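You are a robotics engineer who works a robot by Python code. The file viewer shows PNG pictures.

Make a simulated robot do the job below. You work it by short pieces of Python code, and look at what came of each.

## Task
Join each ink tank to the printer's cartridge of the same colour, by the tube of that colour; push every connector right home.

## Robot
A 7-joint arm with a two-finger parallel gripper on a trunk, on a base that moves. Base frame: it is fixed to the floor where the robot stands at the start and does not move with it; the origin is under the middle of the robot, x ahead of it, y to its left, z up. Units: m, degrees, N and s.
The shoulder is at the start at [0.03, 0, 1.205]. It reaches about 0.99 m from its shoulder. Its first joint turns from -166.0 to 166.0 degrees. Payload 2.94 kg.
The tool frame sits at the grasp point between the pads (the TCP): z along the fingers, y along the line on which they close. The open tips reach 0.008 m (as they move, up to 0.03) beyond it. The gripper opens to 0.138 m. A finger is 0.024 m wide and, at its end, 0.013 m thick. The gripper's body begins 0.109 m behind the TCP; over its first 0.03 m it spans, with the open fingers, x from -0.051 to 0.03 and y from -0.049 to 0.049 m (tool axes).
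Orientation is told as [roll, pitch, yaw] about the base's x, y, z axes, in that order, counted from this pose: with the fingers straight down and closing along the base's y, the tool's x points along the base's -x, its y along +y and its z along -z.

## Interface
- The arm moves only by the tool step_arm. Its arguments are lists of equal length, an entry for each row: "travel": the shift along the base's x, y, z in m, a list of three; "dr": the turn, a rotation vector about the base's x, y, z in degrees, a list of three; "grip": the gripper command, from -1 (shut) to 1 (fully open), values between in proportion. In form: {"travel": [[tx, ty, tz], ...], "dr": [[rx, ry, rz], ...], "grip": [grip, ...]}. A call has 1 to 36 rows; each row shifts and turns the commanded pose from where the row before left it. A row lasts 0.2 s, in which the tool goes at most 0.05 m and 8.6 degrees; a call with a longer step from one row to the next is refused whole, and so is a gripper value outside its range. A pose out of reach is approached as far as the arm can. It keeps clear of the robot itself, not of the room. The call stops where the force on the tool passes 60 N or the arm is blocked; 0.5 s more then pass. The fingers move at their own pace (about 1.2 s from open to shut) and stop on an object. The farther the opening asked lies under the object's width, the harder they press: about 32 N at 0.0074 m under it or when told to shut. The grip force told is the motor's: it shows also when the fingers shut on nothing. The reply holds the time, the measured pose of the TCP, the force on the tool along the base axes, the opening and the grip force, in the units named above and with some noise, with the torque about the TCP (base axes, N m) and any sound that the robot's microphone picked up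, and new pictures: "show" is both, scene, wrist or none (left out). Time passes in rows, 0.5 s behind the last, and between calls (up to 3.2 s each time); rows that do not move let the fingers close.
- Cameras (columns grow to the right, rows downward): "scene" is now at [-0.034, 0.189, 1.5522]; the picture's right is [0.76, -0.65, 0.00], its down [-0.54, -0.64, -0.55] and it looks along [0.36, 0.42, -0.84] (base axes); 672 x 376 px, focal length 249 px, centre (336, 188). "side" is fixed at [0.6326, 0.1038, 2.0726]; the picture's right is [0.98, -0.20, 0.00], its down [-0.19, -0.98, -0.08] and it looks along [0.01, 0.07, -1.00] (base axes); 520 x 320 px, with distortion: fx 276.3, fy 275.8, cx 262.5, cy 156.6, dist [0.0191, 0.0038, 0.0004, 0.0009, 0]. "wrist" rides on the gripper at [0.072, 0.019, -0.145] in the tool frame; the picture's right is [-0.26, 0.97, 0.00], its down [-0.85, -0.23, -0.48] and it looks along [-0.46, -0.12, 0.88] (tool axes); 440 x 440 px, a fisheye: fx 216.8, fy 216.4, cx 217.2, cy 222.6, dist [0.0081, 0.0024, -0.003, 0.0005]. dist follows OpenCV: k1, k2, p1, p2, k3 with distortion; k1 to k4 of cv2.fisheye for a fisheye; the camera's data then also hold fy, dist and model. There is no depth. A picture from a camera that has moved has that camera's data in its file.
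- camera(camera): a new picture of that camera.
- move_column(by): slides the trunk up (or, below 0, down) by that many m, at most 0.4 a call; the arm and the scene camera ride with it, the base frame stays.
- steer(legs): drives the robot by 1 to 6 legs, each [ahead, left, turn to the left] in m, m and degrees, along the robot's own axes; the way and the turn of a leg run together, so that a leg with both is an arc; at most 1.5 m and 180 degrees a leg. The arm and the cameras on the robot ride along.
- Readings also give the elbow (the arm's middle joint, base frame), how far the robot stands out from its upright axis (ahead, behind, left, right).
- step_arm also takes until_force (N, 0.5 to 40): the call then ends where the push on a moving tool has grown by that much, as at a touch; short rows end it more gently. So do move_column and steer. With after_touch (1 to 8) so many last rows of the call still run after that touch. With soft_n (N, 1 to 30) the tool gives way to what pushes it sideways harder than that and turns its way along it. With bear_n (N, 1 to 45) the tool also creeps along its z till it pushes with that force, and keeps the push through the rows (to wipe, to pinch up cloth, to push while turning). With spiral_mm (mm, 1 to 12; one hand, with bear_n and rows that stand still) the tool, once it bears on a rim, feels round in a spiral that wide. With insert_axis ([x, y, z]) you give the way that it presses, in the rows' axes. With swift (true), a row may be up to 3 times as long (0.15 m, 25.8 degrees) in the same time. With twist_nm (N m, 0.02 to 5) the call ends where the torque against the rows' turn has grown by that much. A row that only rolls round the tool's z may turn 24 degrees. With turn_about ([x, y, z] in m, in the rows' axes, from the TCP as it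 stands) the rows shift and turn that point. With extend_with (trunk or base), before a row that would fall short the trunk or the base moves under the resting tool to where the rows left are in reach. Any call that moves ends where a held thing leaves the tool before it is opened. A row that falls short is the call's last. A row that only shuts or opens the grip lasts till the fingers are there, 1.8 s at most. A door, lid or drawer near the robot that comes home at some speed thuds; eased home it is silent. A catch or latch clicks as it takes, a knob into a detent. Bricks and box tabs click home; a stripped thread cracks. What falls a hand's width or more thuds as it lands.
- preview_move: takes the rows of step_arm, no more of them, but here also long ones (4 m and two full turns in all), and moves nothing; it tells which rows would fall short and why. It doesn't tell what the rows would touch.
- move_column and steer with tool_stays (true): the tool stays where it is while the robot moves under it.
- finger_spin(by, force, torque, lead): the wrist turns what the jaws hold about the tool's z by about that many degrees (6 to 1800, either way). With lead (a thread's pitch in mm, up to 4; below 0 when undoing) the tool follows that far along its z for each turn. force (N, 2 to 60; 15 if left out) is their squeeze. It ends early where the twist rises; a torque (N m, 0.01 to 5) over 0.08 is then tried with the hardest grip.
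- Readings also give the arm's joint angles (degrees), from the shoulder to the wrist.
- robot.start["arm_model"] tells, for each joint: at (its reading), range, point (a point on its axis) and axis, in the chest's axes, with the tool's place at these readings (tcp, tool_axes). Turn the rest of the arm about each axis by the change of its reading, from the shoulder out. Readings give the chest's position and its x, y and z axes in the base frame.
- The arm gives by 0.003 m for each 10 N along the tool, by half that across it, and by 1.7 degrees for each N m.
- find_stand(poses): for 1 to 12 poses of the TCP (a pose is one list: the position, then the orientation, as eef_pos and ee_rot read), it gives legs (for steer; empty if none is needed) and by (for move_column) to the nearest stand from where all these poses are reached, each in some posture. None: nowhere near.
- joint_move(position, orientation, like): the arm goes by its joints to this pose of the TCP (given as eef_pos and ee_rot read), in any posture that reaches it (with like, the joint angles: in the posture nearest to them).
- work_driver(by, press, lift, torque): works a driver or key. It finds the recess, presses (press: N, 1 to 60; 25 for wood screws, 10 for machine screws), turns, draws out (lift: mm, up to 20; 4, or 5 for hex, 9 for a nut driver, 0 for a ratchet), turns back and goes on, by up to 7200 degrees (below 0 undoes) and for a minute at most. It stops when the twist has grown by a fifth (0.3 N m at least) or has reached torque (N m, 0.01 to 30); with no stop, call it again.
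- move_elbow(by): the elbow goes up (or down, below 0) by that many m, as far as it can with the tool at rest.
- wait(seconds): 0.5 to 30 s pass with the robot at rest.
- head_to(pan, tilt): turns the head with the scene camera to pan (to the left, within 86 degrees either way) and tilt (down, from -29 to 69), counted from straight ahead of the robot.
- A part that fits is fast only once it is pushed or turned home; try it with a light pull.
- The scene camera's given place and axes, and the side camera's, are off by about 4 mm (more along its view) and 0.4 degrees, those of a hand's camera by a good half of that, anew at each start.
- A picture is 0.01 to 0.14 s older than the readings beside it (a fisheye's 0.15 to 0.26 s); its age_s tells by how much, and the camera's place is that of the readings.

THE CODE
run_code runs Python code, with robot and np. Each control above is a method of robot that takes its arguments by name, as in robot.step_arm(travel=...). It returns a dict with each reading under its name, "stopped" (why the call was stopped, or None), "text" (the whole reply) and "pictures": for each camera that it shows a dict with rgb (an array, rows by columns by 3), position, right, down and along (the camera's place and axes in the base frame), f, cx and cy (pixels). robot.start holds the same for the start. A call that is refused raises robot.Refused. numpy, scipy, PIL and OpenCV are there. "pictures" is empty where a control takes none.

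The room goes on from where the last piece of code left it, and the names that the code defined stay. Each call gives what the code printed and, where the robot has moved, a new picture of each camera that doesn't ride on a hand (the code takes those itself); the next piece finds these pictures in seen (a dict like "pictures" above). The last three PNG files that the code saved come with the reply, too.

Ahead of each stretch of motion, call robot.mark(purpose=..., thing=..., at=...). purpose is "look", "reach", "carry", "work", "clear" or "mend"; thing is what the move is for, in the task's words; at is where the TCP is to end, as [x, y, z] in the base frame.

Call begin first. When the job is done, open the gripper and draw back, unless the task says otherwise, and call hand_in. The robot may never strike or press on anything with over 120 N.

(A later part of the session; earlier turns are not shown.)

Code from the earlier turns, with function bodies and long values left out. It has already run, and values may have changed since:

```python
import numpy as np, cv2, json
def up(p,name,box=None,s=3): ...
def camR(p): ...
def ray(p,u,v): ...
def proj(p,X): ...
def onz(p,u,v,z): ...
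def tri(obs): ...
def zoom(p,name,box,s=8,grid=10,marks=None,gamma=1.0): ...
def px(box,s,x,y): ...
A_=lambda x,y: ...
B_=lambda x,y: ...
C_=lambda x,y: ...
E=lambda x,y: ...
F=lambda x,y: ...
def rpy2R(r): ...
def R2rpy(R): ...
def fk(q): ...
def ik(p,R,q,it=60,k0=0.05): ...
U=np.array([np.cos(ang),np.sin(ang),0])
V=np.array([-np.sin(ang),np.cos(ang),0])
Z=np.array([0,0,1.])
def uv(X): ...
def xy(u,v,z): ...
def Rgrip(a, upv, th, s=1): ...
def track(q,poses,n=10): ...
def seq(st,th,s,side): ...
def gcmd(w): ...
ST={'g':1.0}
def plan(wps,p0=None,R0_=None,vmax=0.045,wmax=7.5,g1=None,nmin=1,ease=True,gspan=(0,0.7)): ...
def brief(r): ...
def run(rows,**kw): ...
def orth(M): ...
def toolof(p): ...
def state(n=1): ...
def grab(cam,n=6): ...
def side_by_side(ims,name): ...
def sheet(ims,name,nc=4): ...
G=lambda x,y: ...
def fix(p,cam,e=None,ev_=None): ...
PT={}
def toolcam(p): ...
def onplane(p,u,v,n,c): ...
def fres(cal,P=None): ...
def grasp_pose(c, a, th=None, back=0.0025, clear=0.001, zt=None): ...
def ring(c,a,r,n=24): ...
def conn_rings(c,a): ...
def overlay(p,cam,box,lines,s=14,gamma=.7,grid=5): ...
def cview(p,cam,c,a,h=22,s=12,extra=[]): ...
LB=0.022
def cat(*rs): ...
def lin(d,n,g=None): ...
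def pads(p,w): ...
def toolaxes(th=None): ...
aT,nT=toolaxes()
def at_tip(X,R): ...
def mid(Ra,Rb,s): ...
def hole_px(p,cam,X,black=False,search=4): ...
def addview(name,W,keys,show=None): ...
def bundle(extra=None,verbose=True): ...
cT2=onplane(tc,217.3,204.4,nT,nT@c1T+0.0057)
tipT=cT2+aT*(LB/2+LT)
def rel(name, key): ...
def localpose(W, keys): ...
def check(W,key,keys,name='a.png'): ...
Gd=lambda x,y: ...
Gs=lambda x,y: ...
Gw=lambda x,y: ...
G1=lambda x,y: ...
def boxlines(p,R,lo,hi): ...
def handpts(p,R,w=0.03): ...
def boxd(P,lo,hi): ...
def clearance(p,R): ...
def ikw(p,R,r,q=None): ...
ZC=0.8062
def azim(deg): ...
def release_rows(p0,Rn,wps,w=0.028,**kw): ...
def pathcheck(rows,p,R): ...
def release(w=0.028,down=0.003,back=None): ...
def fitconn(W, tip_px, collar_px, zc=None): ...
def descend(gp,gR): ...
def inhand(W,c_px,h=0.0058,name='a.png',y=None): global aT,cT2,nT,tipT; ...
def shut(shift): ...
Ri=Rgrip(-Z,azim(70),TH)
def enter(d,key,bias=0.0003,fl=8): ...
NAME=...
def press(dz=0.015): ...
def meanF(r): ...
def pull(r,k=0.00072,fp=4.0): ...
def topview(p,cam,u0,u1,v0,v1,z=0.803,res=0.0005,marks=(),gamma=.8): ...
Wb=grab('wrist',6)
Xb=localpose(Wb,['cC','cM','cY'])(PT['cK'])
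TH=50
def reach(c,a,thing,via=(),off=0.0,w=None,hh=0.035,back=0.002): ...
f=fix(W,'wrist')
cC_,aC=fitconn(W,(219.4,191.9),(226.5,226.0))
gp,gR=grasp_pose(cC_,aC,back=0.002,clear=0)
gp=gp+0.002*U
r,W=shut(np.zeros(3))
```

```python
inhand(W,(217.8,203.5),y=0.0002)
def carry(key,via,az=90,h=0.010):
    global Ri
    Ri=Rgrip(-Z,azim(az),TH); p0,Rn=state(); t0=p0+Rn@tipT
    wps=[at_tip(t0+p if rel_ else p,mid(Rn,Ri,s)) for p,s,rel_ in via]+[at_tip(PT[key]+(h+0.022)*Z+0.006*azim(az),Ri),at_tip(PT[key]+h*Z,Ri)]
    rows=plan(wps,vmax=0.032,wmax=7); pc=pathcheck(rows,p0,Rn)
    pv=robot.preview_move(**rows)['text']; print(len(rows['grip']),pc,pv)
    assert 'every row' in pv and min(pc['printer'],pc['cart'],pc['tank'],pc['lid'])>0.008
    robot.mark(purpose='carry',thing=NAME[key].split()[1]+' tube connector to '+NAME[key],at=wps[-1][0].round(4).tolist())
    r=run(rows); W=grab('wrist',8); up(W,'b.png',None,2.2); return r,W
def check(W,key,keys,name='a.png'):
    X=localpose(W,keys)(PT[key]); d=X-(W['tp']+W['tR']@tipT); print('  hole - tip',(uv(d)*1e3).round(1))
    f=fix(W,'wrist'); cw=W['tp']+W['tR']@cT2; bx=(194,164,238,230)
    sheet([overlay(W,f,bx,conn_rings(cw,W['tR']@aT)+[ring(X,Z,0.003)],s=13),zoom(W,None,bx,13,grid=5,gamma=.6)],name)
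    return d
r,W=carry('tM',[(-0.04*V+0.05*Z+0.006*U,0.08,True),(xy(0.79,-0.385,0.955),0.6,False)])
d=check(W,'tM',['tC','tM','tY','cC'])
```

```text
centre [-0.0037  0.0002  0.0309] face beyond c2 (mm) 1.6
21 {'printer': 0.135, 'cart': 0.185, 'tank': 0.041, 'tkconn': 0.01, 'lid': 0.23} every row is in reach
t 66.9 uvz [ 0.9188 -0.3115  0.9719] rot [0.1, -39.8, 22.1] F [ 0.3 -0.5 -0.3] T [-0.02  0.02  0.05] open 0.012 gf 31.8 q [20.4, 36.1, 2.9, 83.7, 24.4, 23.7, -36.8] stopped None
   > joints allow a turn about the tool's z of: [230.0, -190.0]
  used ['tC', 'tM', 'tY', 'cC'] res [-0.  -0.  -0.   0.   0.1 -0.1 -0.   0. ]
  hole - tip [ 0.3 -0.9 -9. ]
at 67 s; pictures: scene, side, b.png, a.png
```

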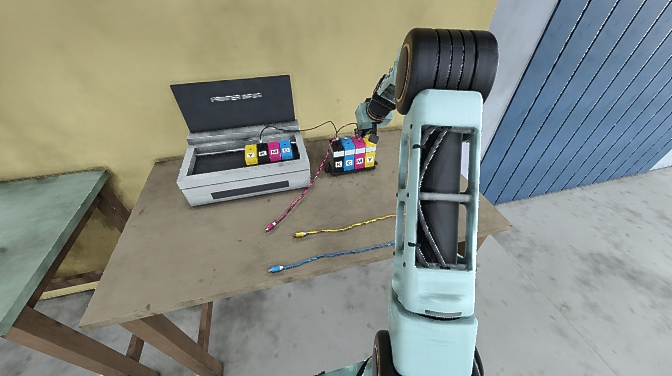

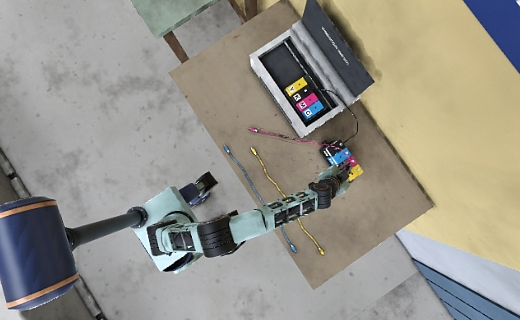

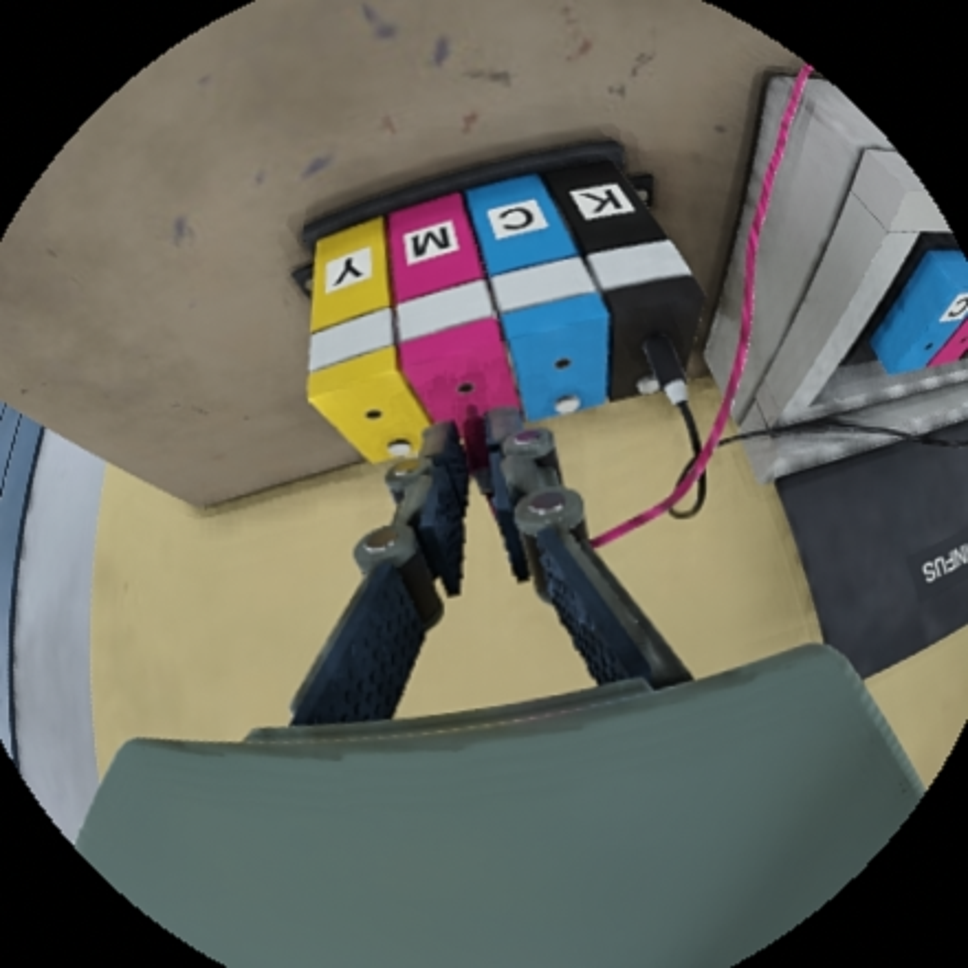

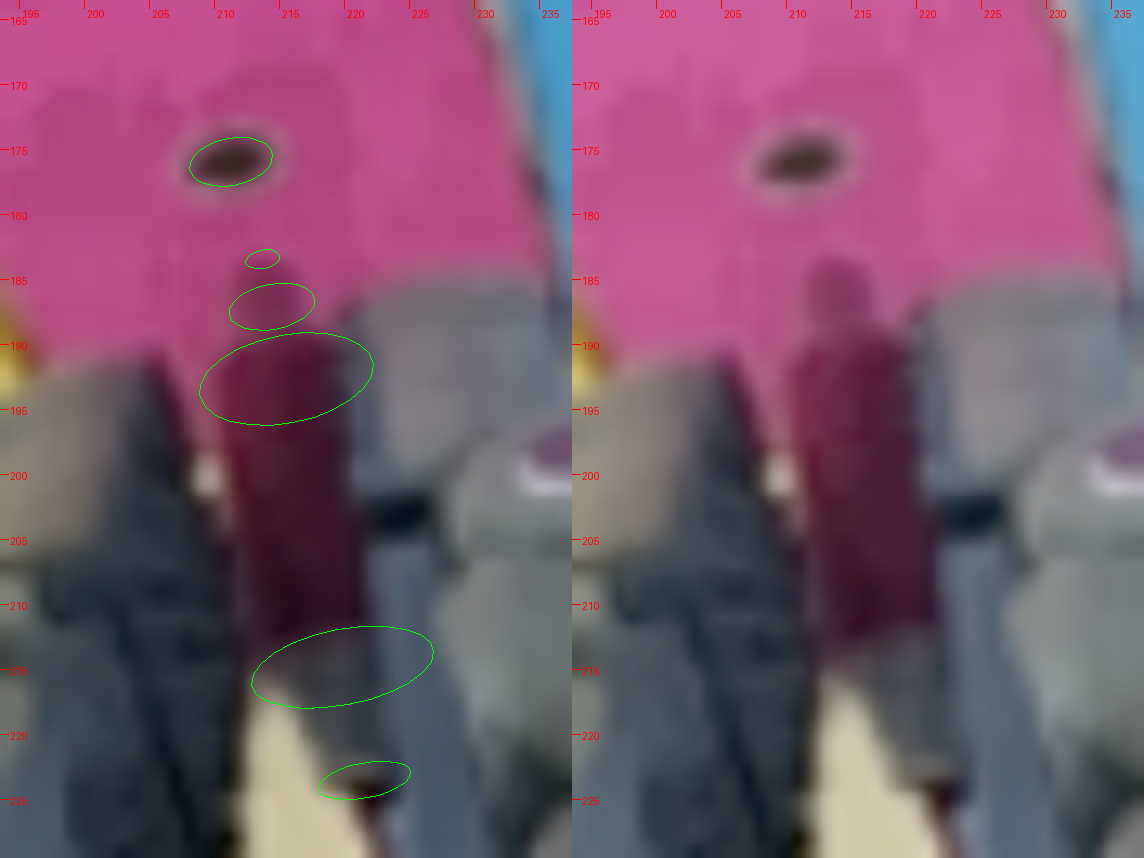

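```python
def seat(d,key,keys):
    r,W=enter(d,key); d=check(W,key,keys,'b.png')
    if 'snap' not in r['text'] and d[2]<0.003:
        print('NOT ENTERED'); return r,W,False
    r,W=press(0.011+max(0,0.0095-d[2])); d=check(W,key,keys,'a.png')
    return r,W,True
r,W,ok=seat(d,'tM',['tC','tY','cC'])
```

```text
t 70.2 uvz [ 0.9195 -0.3119  0.958 ] rot [0.2, -40.2, 22.4] F [-1.1  1.4  1.7] T [0.02 0.01 0.02] open 0.012 gf 32.2 q [21.7, 37.2, 4.6, 84.7, 25.0, 21.5, -38.5] stopped stopped in row 13: the force on the tool changed by as much as was asked; the commanded pose now lies on the row's line, as far along as the tool got
   > joints allow a turn about the tool's z of: [240.0, -200.0]
   > stopped in row 13: the force on the tool changed by as much as was asked; the commanded pose now lies on the row's line, as far along as the tool got
  used ['tC', 'tY', 'cC'] res [-0. -0. -0.  0.  0. -0.]
  hole - tip [-0.3  0.   5. ]
t 71.9 uvz [ 0.9188 -0.3116  0.9537] rot [0.0, -41.0, 22.4] F [-3.   1.2 16.2] T [ 0.04 -0.28 -0.01] open 0.012 gf 32.1 q [22.6, 37.7, 5.9, 85.5, 25.5, 19.7, -39.6] stopped None
   > mean force: [-3.02, -0.06, 14.92]
   > joints allow a turn about the tool's z of: [240.0, -200.0]
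   > heard: snap
  used ['tC', 'tY', 'cC'] res [-0.2 -0.   0.1  0.   0.   0. ]
  hole - tip [ 0.2 -0.2  9.4]
at 72 s; pictures: scene, side, b.png, a.png
```

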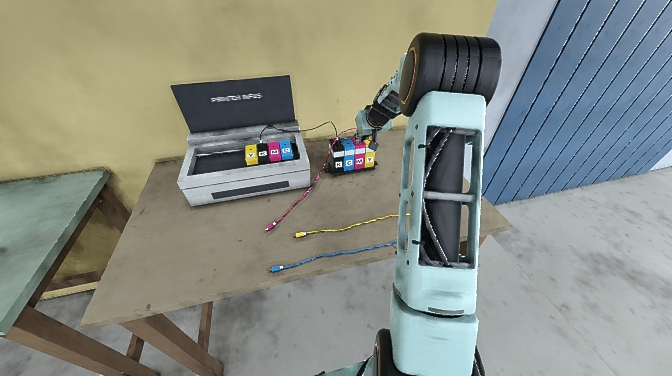

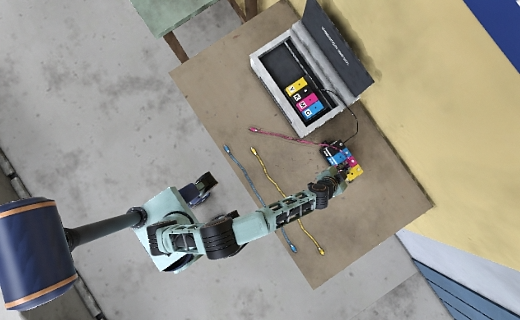

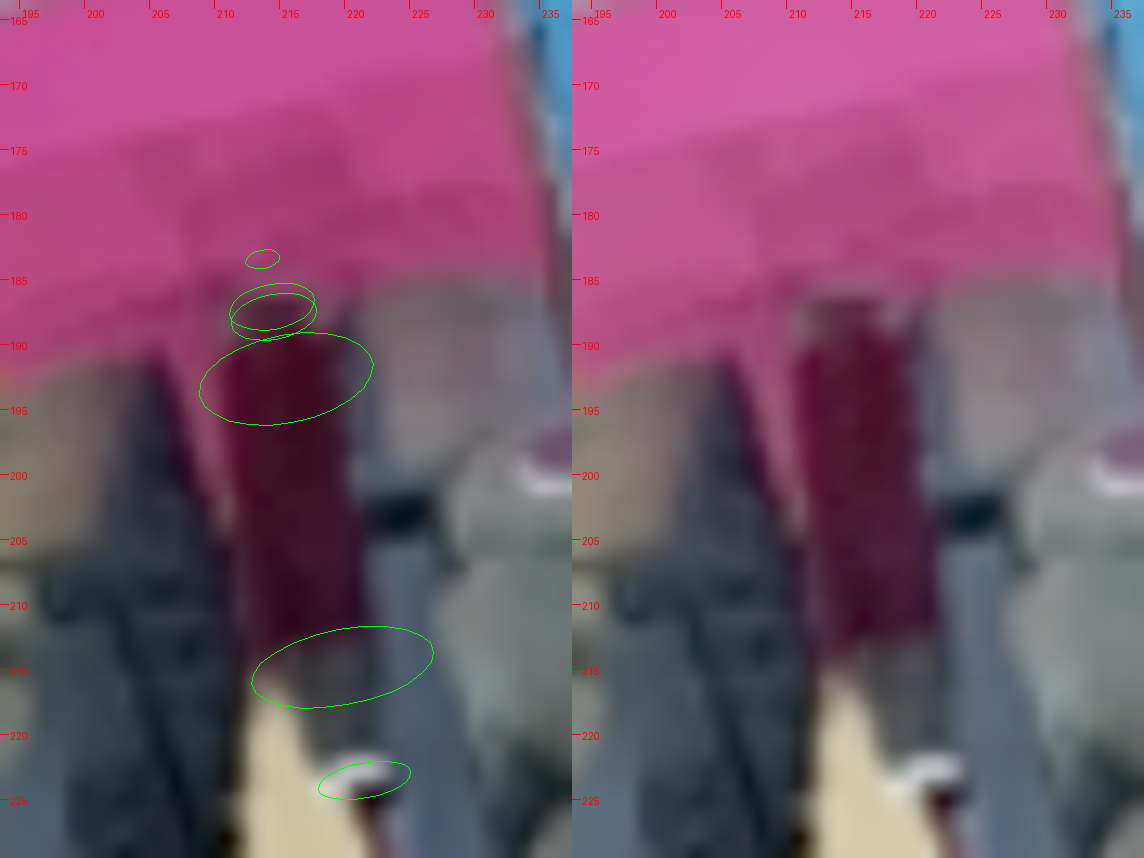

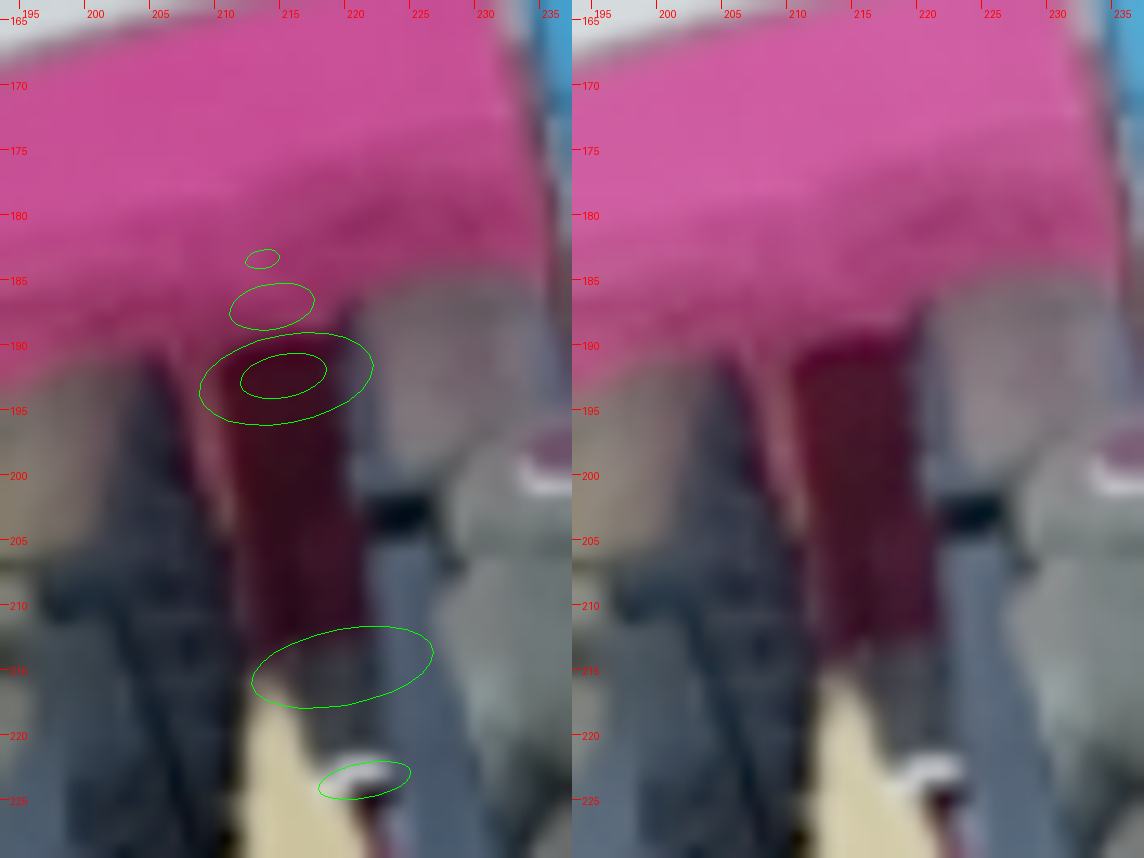

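```python
r,W=pull(r); d=check(W,'tM',['tC','tY','cC'])
def survey(u0,u1,v0,v1,name='b.png',res=0.0004):
    S=grab('scene',8); D=grab('side',8)
    sheet([topview(S,fix(S,'scene'),u0,u1,v0,v1,z=ZC,res=res),topview(D,fix(D,'side'),u0,u1,v0,v1,z=ZC,res=res)],name); return S,D
S,D=survey(.62,.92,-.16,.10)
zoom(S,'c.png',(255,105,385,245),8,gamma=.8)
```

```text
t 73.2 uvz [ 0.9194 -0.3116  0.9542] rot [0.3, -39.7, 22.3] F [ 0.9 -0.7 -2.7] T [ 0.    0.01 -0.03] open 0.012 gf 32.2 q [21.4, 37.6, 4.2, 84.3, 24.6, 22.0, -38.0] stopped None
   > mean force: [0.55, 0.41, -2.39]
   > joints allow a turn about the tool's z of: [240.0, -200.0]
  used ['tC', 'tY', 'cC'] res [-0.1 -0.   0.  -0.   0.   0. ]
  hole - tip [ 0.7 -0.2  9.3]
at 73 s; pictures: scene, side, a.png, b.png, c.png
```

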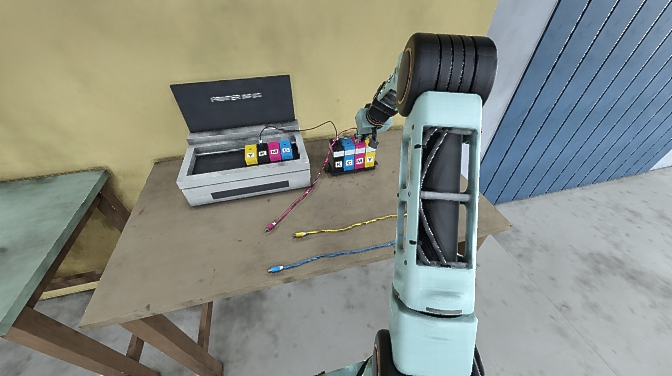

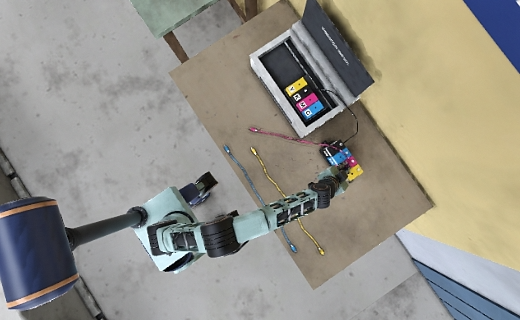

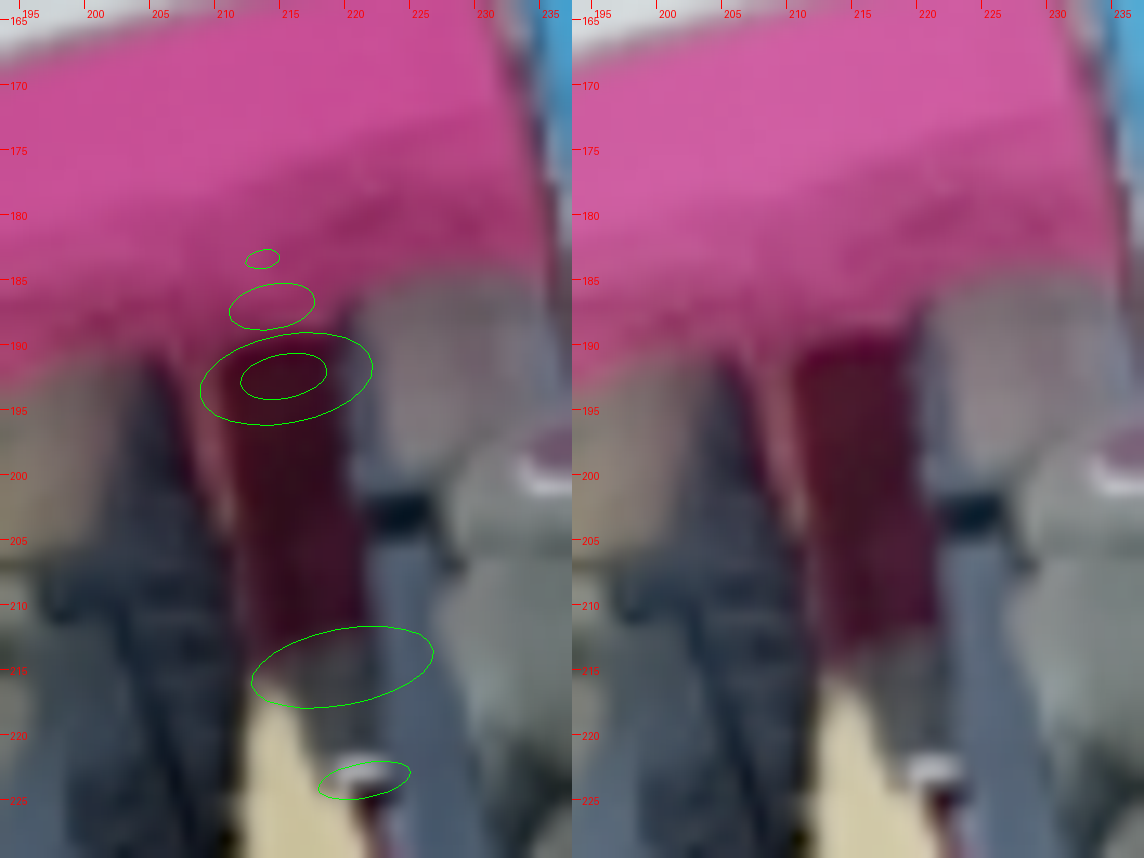

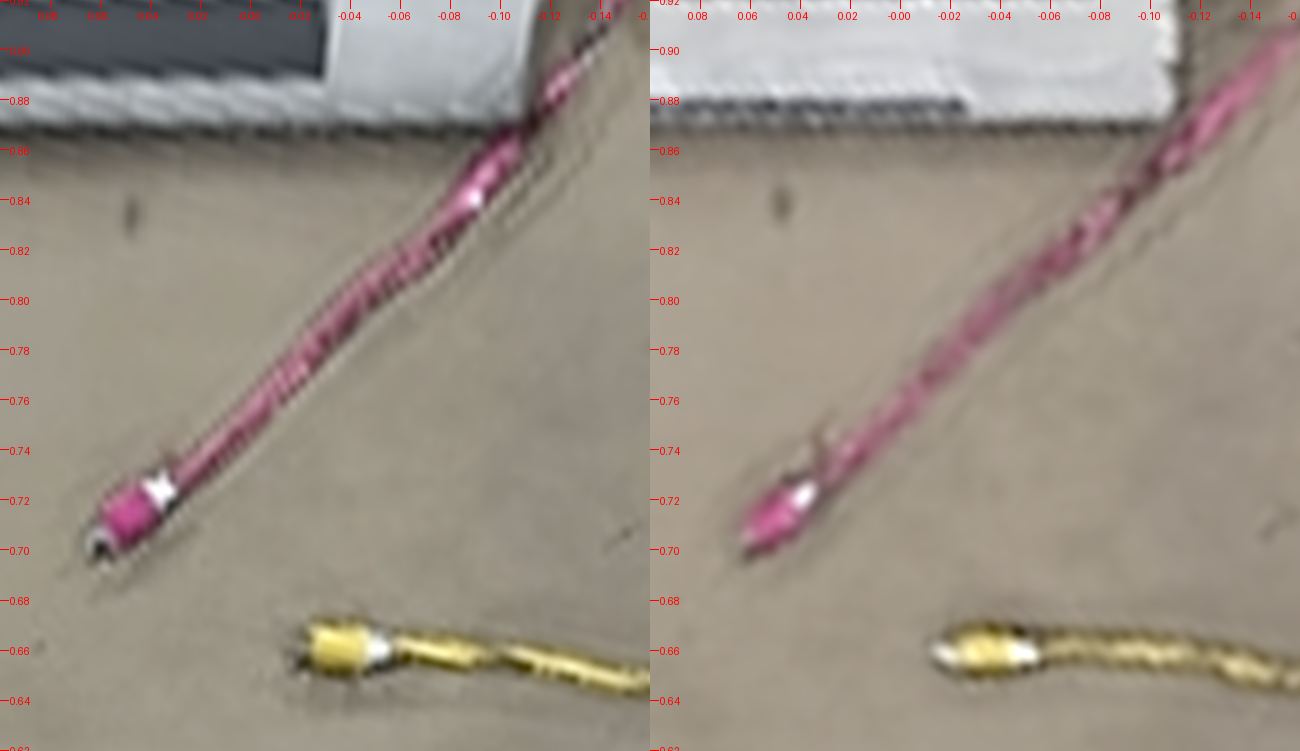

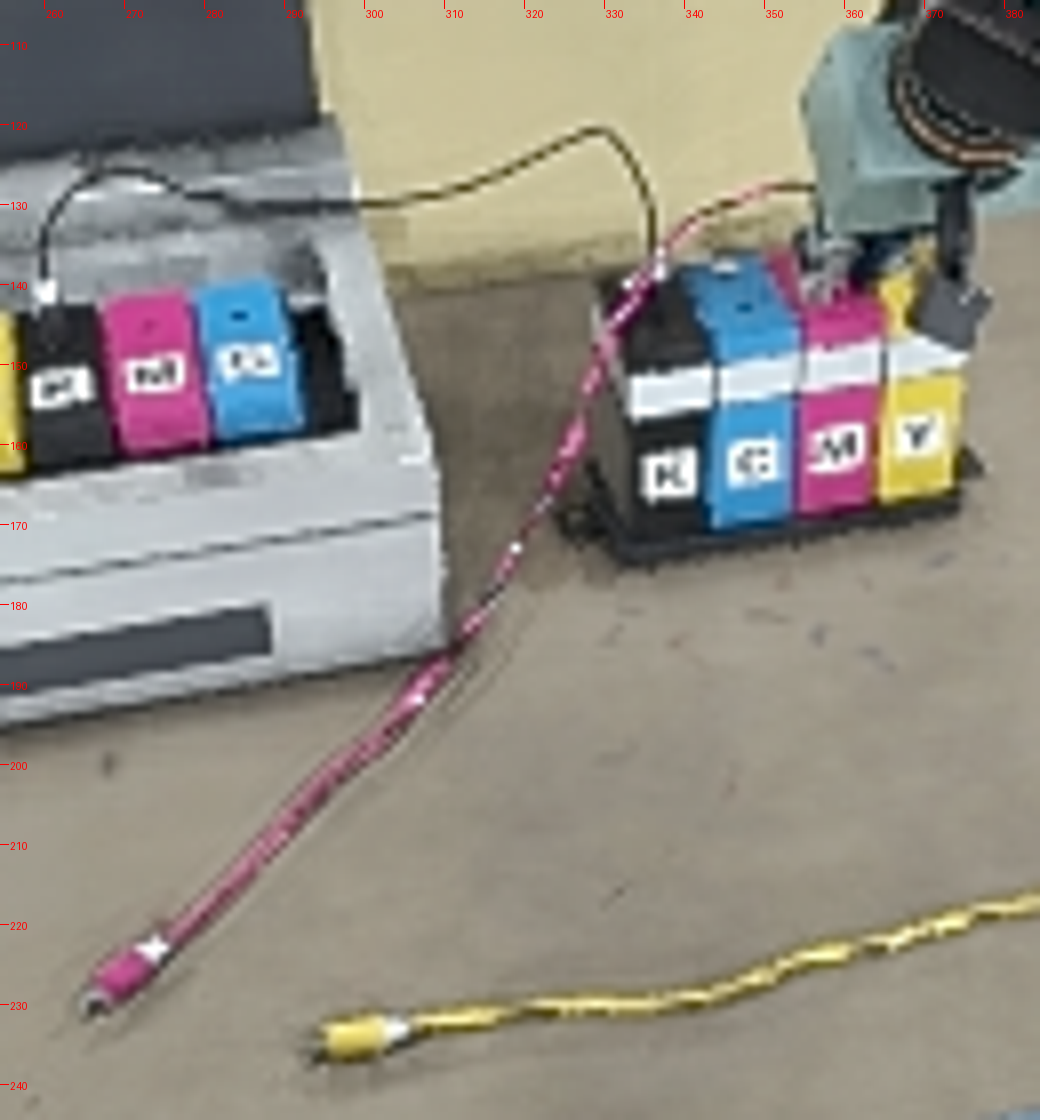

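```python
cC_=xy(0.712,0.049,ZC); aC=azim(40)
for th in (35,40,45,50):
    gp,gR=grasp_pose(cC_,aC,th=th,clear=0); q,e,sv=ikw(gp,gR,r,[0,60,0,80,40,80,60])
    Rj=Rgrip(-Z,-U,th); q2,e2,sv2=ikw(PT['cM']-0.045*Rj[:,2],Rj,r,[-20,40,-10,85,0,10,10])
    print(th,{k:float(v) for k,v in clearance(gp,gR).items()},q.round(0),round(e,4),round(sv,3),'|',q2.round(0),round(sv2,3))
```

```text
35 {'printer': 0.04, 'cart': 0.066, 'tank': 0.143, 'tkconn': 0.14, 'lid': 0.215} [-4. 55.  1. 72. 28. 77. 43.] 0.0 0.1 | [-36.  39. -29.  97.   3.  -5.  19.] 0.072
40 {'printer': 0.032, 'cart': 0.059, 'tank': 0.119, 'tkconn': 0.112, 'lid': 0.202} [-2. 58.  2. 68. 30. 81. 42.] 0.0 0.096 | [-32.  38. -24.  92.   0.   4.  19.] 0.073
45 {'printer': 0.022, 'cart': 0.054, 'tank': 0.094, 'tkconn': 0.085, 'lid': 0.189} [ 0. 61.  3. 64. 31. 86. 42.] 0.0 0.091 | [-27.  38. -20.  87.  -0.  13.  17.] 0.08
50 {'printer': 0.011, 'cart': 0.049, 'tank': 0.069, 'tkconn': 0.061, 'lid': 0.179} [ 2. 65.  5. 60. 33. 90. 42.] 0.0 0.086 | [-24.  39. -16.  81.   0.  22.  15.] 0.094
at 73 s; pictures: none, as the robot has not moved
```

```python
r=release(w=0.025)
def seated(key,keys,name='b.png'):
    W=grab('wrist',6); X=localpose(W,keys)(PT[key]); cview(W,fix(W,'wrist'),X+Z*LB/2,-Z,h=26,s=12).save(name); return W
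Wc=seated('tM',['tY','cC','cM','cY'])
TH=45
r,W=reach(cC_,aC,'magenta tube, cartridge-end connector',via=[(xy(0.785,-0.15,0.985),0.5)],w=0.028)
```

```text
t 75.0 uvz [ 0.8752 -0.312   0.9832] rot [0.1, -40.1, 22.4] F [1. 0. 1.] T [ 0.04 -0.02 -0.01] open 0.0248 gf 0.1 q [25.5, 29.3, 7.2, 93.7, 26.0, 20.9, -41.0] stopped None
   > joints allow a turn about the tool's z of: [240.0, -200.0]
  used ['cC', 'cM', 'cY'] res [-0.1 -0.1 -0.1 -0.1  3.3  1.2]
15 {'printer': 0.037, 'cart': 0.049, 'tank': 0.072, 'tkconn': 0.054, 'lid': 0.184} {'printer': np.float64(0.023), 'cart': np.float64(0.054), 'tank': np.float64(0.095), 'tkconn': np.float64(0.085), 'lid': np.float64(0.19)} every row is in reach
t 78.5 uvz [0.7305 0.0267 0.8614] rot [-0.1, 45.2, -27.3] F [-0.5 -0.1  0.2] T [-0.   -0.05  0.01] open 0.0278 gf 0.1 q [-1.7, 59.4, -1.6, 62.4, 34.9, 90.6, 41.2] stopped None
   > joints allow a turn about the tool's z of: [140.0, -260.0]
at 78 s; pictures: scene, side, b.png, c.png, a.png
```

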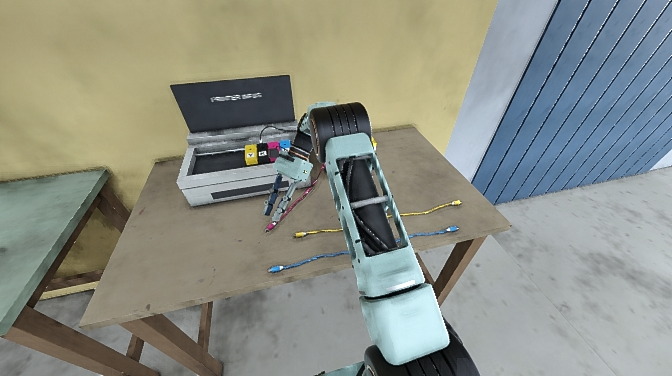

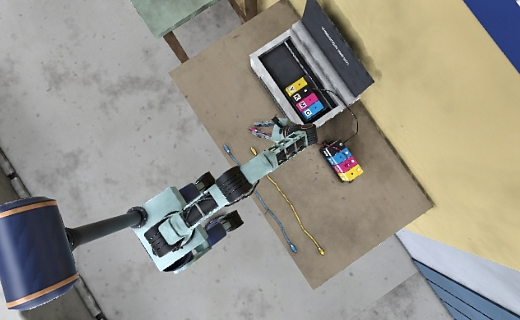

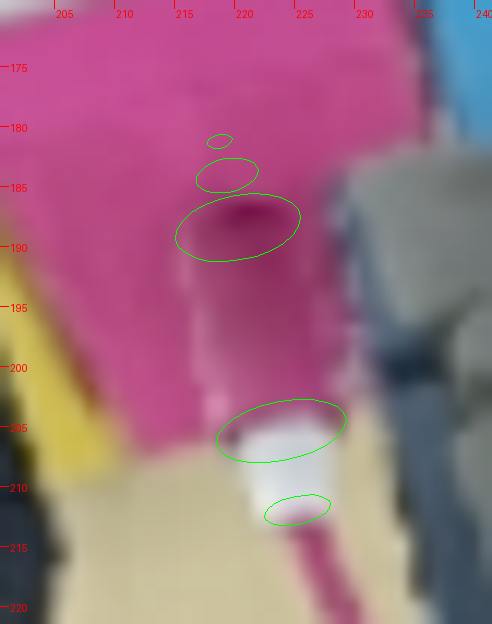

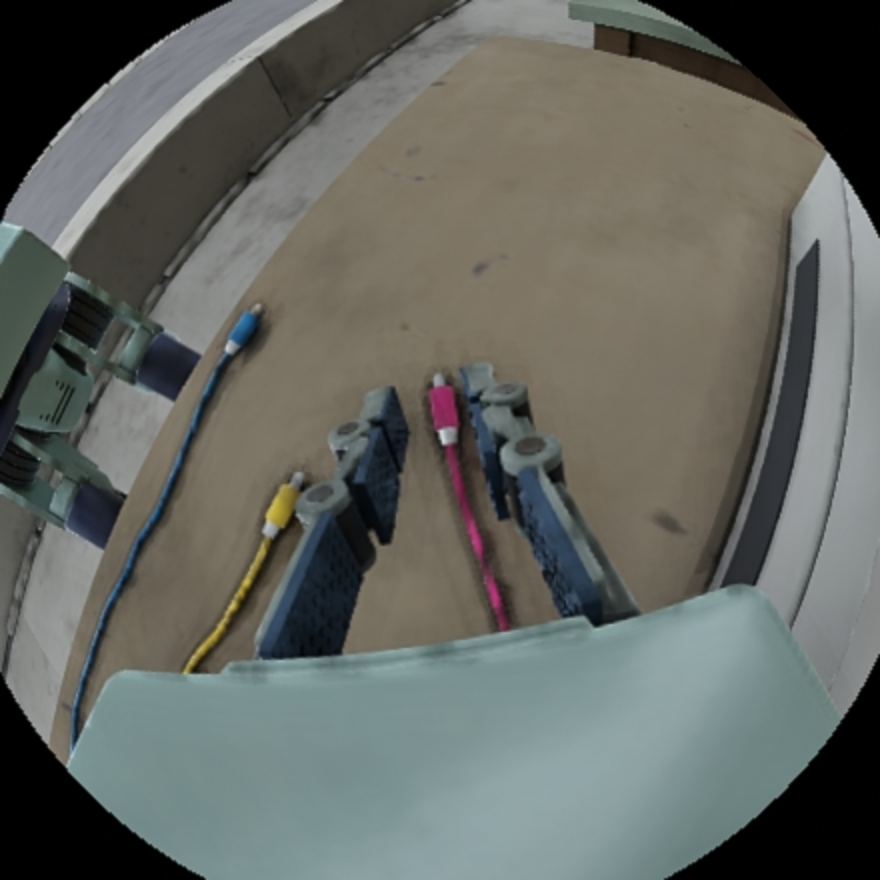

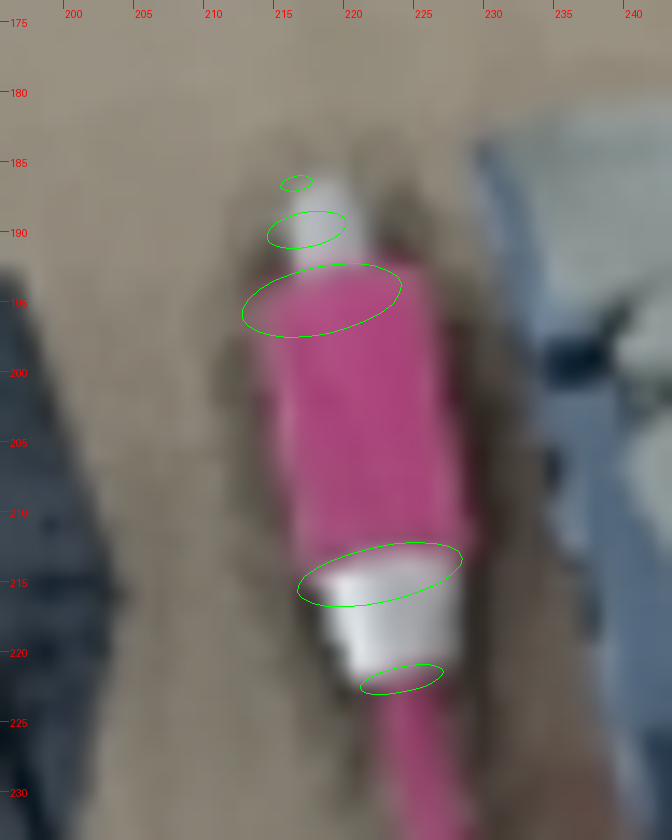

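```python
f=fix(W,'wrist')
cC_,aC=fitconn(W,(218.4,186.3),(224.3,222.0))
cview(W,f,cC_,aC,h=30,s=14).save('b.png')
gp,gR=grasp_pose(cC_,aC,back=0.0025,clear=0)
r,W=descend(gp,gR)
inhand(W,proj(fix(W,'wrist'),cC_))
```

```text
length 0.0399 azim 37.5 centre [0.7127 0.0496 0.8062]
t 81.3 uvz [0.7225 0.0337 0.8298] rot [0.2, 44.8, -29.8] F [0.4 0.6 0.4] T [-0.01 -0.02  0.  ] open 0.0278 gf 0.0 q [-1.8, 59.8, -1.3, 67.3, 36.3, 84.6, 40.0] stopped stopped in row 11: the force on the tool changed by as much as was asked; the commanded pose now lies on the row's line, as far along as the tool got
   > joints allow a turn about the tool's z of: [140.0, -260.0]
   > stopped in row 11: the force on the tool changed by as much as was asked; the commanded pose now lies on the row's line, as far along as the tool got
tcp [0.7244 0.0325 0.8299] aim [0.7257 0.0327 0.83  ]
centre [-0.0022  0.001   0.0316] face beyond c2 (mm) 2.1
at 81 s; pictures: scene, side, b.png, a.png
```

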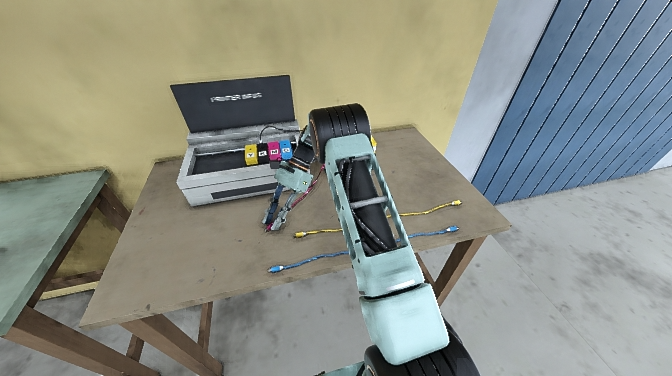

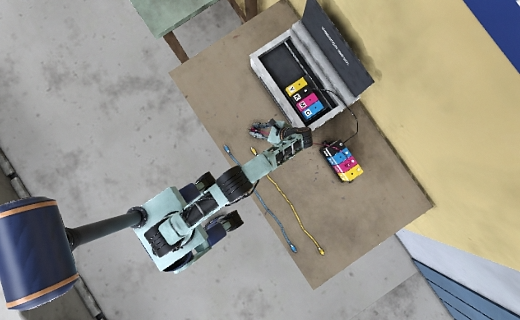

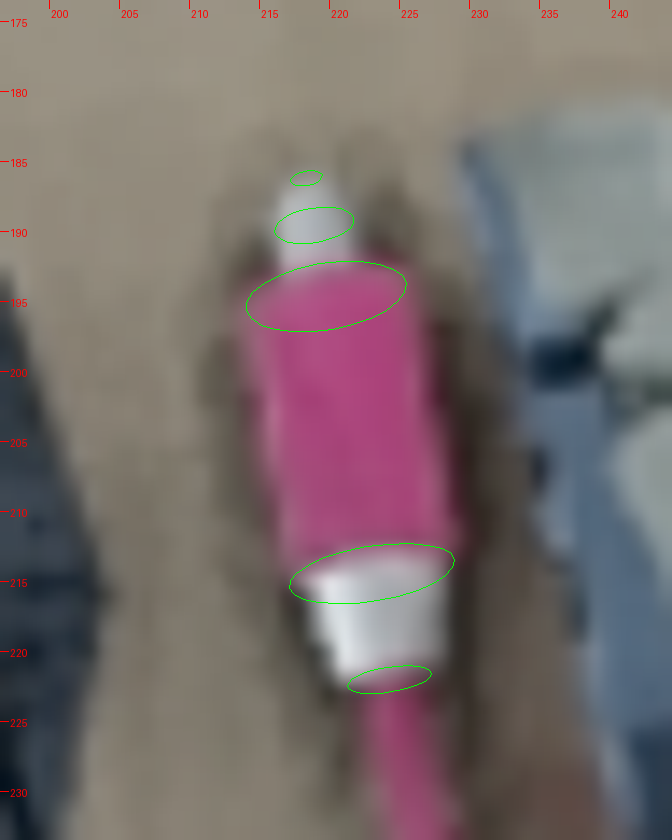

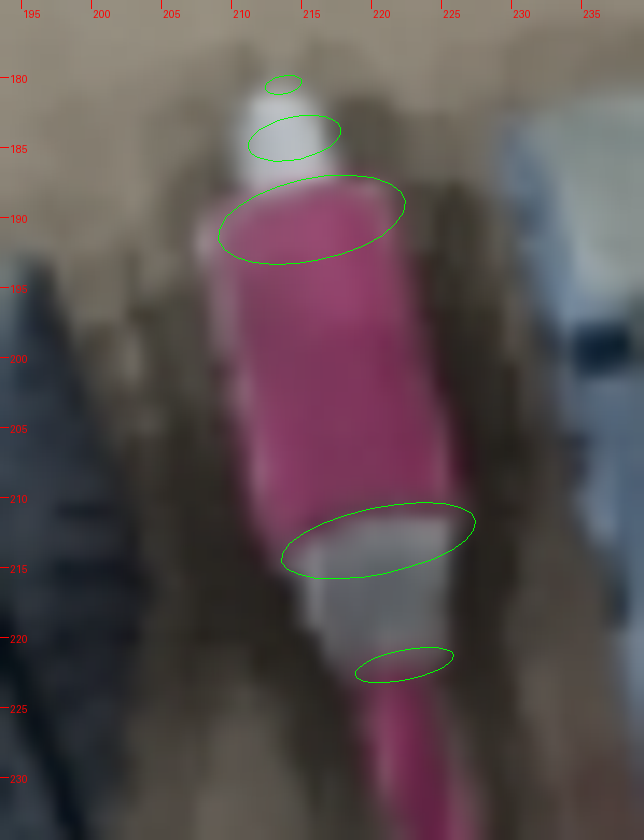

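```python
r,W=shut(np.zeros(3))
inhand(W,(217.2,202.2),y=0.0002)
```

```text
t 82.0 uvz [0.7225 0.0337 0.8298] rot [0.2, 44.8, -29.8] F [ 0.3  1.  -0.8] T [ 0.02 -0.02  0.  ] open 0.012 gf 31.6 q [-1.8, 59.8, -1.3, 67.3, 36.3, 84.6, 39.9] stopped None
   > mean force: [0.03, -0.06, 0.11]
   > joints allow a turn about the tool's z of: [140.0, -260.0]
centre [-0.0025  0.0002  0.0313] face beyond c2 (mm) 1.6
at 82 s; pictures: scene, side, a.png
```

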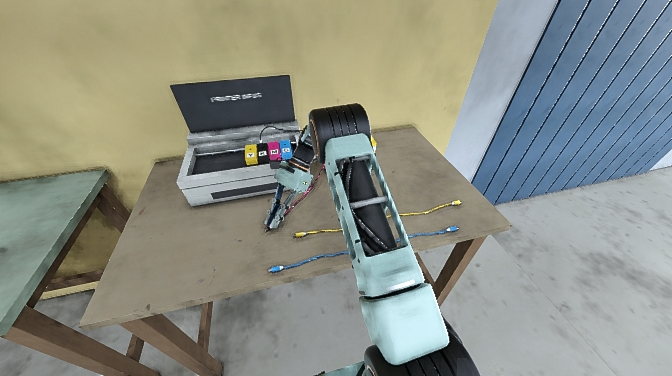

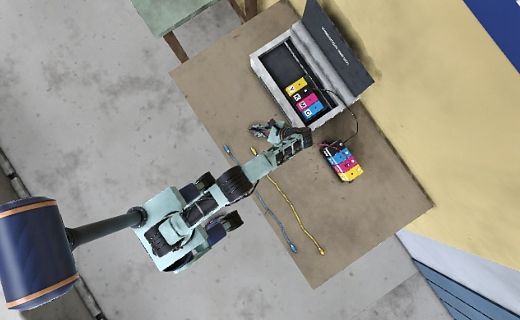

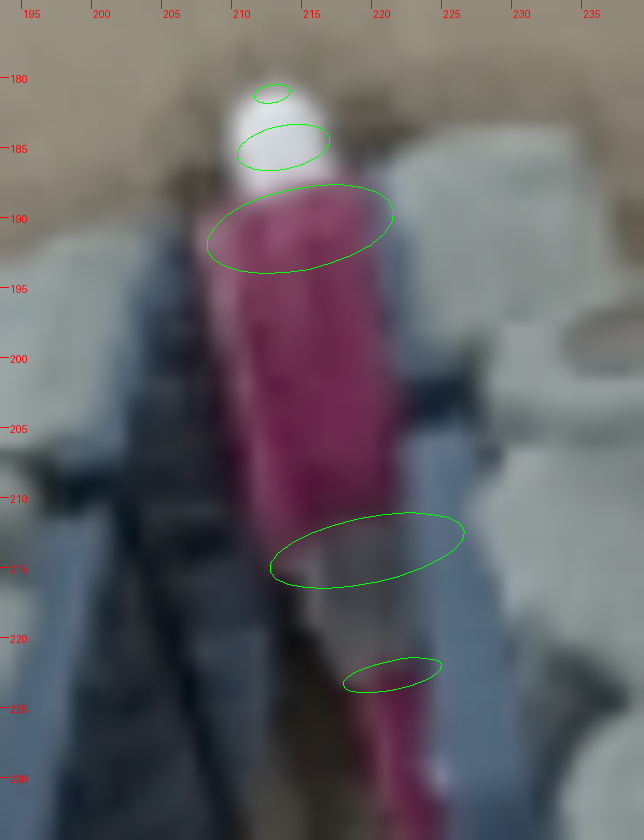

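```python
inhand(W,(217.1,201.9),y=0.0001)
r,W=carry('cM',[(0.06*Z+0.012*U-0.008*V,0.1,True),(xy(0.83,0.02,0.98),0.7,False)],az=90)
d=check(W,'cM',['cC','cM','cY'])
```

```text
centre [-0.0023  0.0001  0.0315] face beyond c2 (mm) 1.9
19 {'printer': 0.033, 'cart': 0.04, 'tank': 0.107, 'tkconn': 0.095, 'lid': 0.139} every row is in reach
t 86.2 uvz [9.470e-01 7.000e-04 9.866e-01] rot [0.3, -44.8, 22.1] F [-0.  -0.6  0.4] T [-0.   -0.01  0.02] open 0.012 gf 32.1 q [-23.2, 37.1, -14.1, 83.5, -9.4, 17.0, 24.2] stopped None
   > joints allow a turn about the tool's z of: [200.0, -240.0]
  used ['cC', 'cM', 'cY'] res [ 0.1  0.1 -0.  -0.  -0.  -0. ]
  hole - tip [-0.2 -1.  -9.9]
at 86 s; pictures: scene, side, b.png, a.png
```

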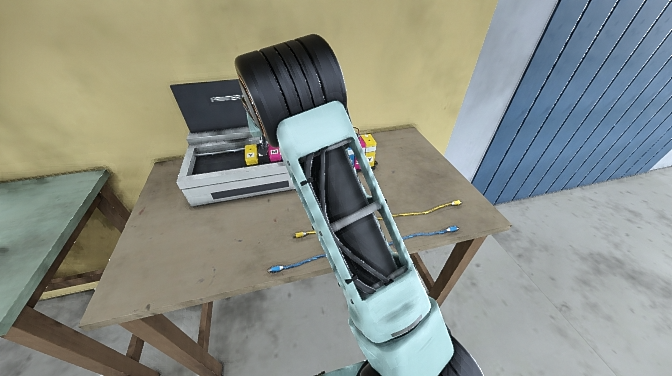

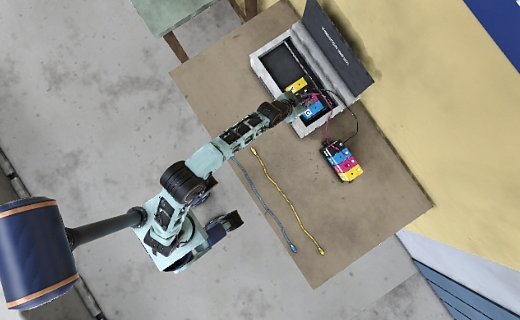

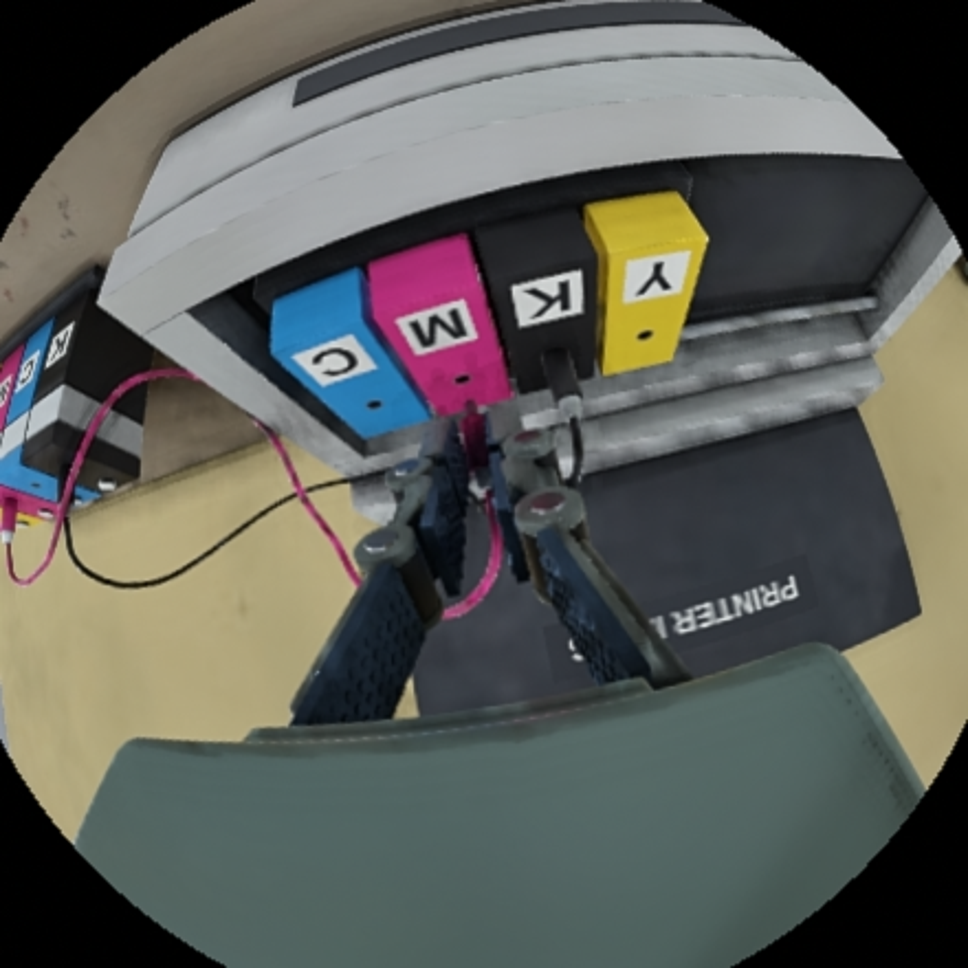

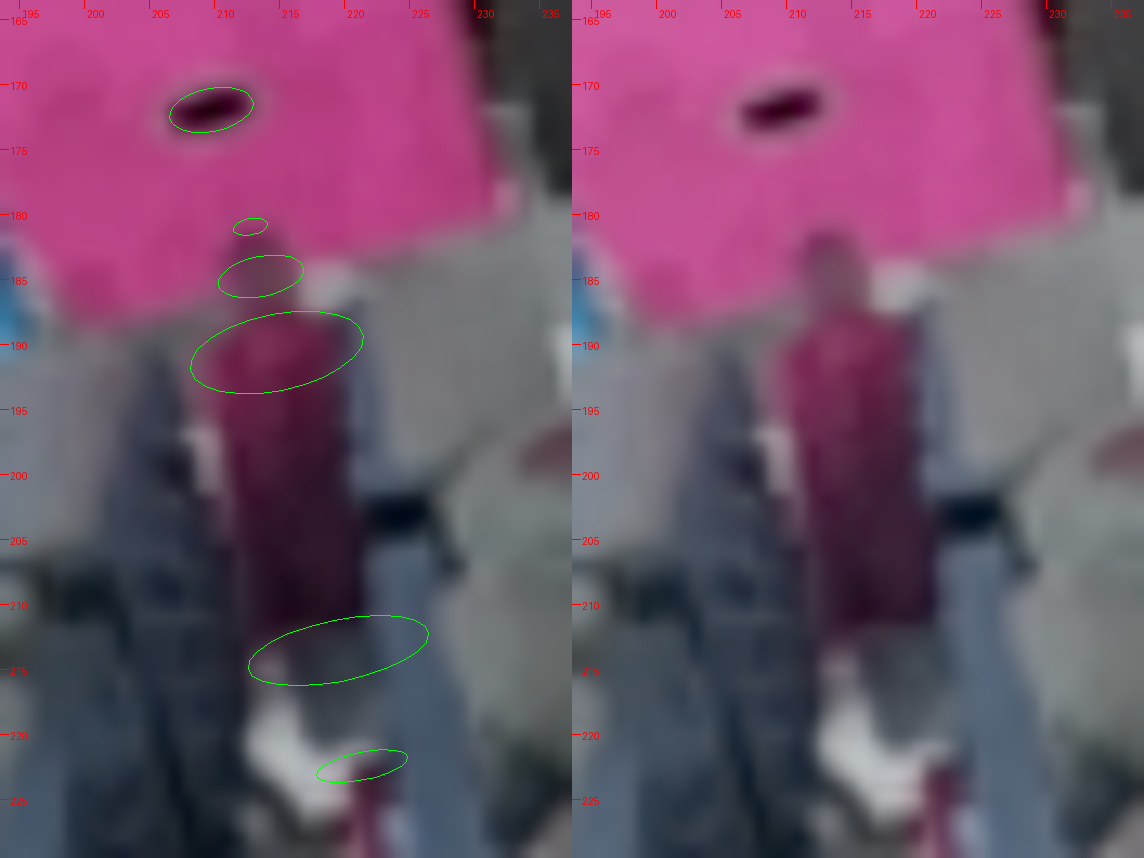

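```python
r,W,ok=seat(d,'cM',['cC','cY'])
```

```text
t 89.6 uvz [9.472e-01 3.000e-04 9.715e-01] rot [0.5, -45.3, 22.0] F [-2.1 -0.   1.6] T [-0.04  0.03  0.  ] open 0.012 gf 32.2 q [-23.9, 38.1, -15.1, 85.1, -9.5, 14.0, 25.1] stopped stopped in row 13: the force on the tool changed by as much as was asked; the commanded pose now lies on the row's line, as far along as the tool got
   > joints allow a turn about the tool's z of: [200.0, -240.0]
   > stopped in row 13: the force on the tool changed by as much as was asked; the commanded pose now lies on the row's line, as far along as the tool got
  used ['cC', 'cY'] res [-0. -0.  0.  0.]
  hole - tip [-0.   0.   5.4]
t 91.3 uvz [ 0.9458 -0.0014  0.9656] rot [0.2, -46.0, 22.2] F [-2.6  0.1 14.7] T [-0.03 -0.29  0.  ] open 0.012 gf 31.7 q [-24.6, 38.8, -16.0, 85.7, -9.7, 12.4, 25.7] stopped None
   > mean force: [-2.19, -1.07, 14.1]
   > joints allow a turn about the tool's z of: [210.0, -240.0]
   > heard: snap
  used ['cC', 'cY'] res [-0. -0. -0.  0.]
  hole - tip [ 0.   0.1 10.1]
at 91 s; pictures: scene, side, b.png, a.png
```

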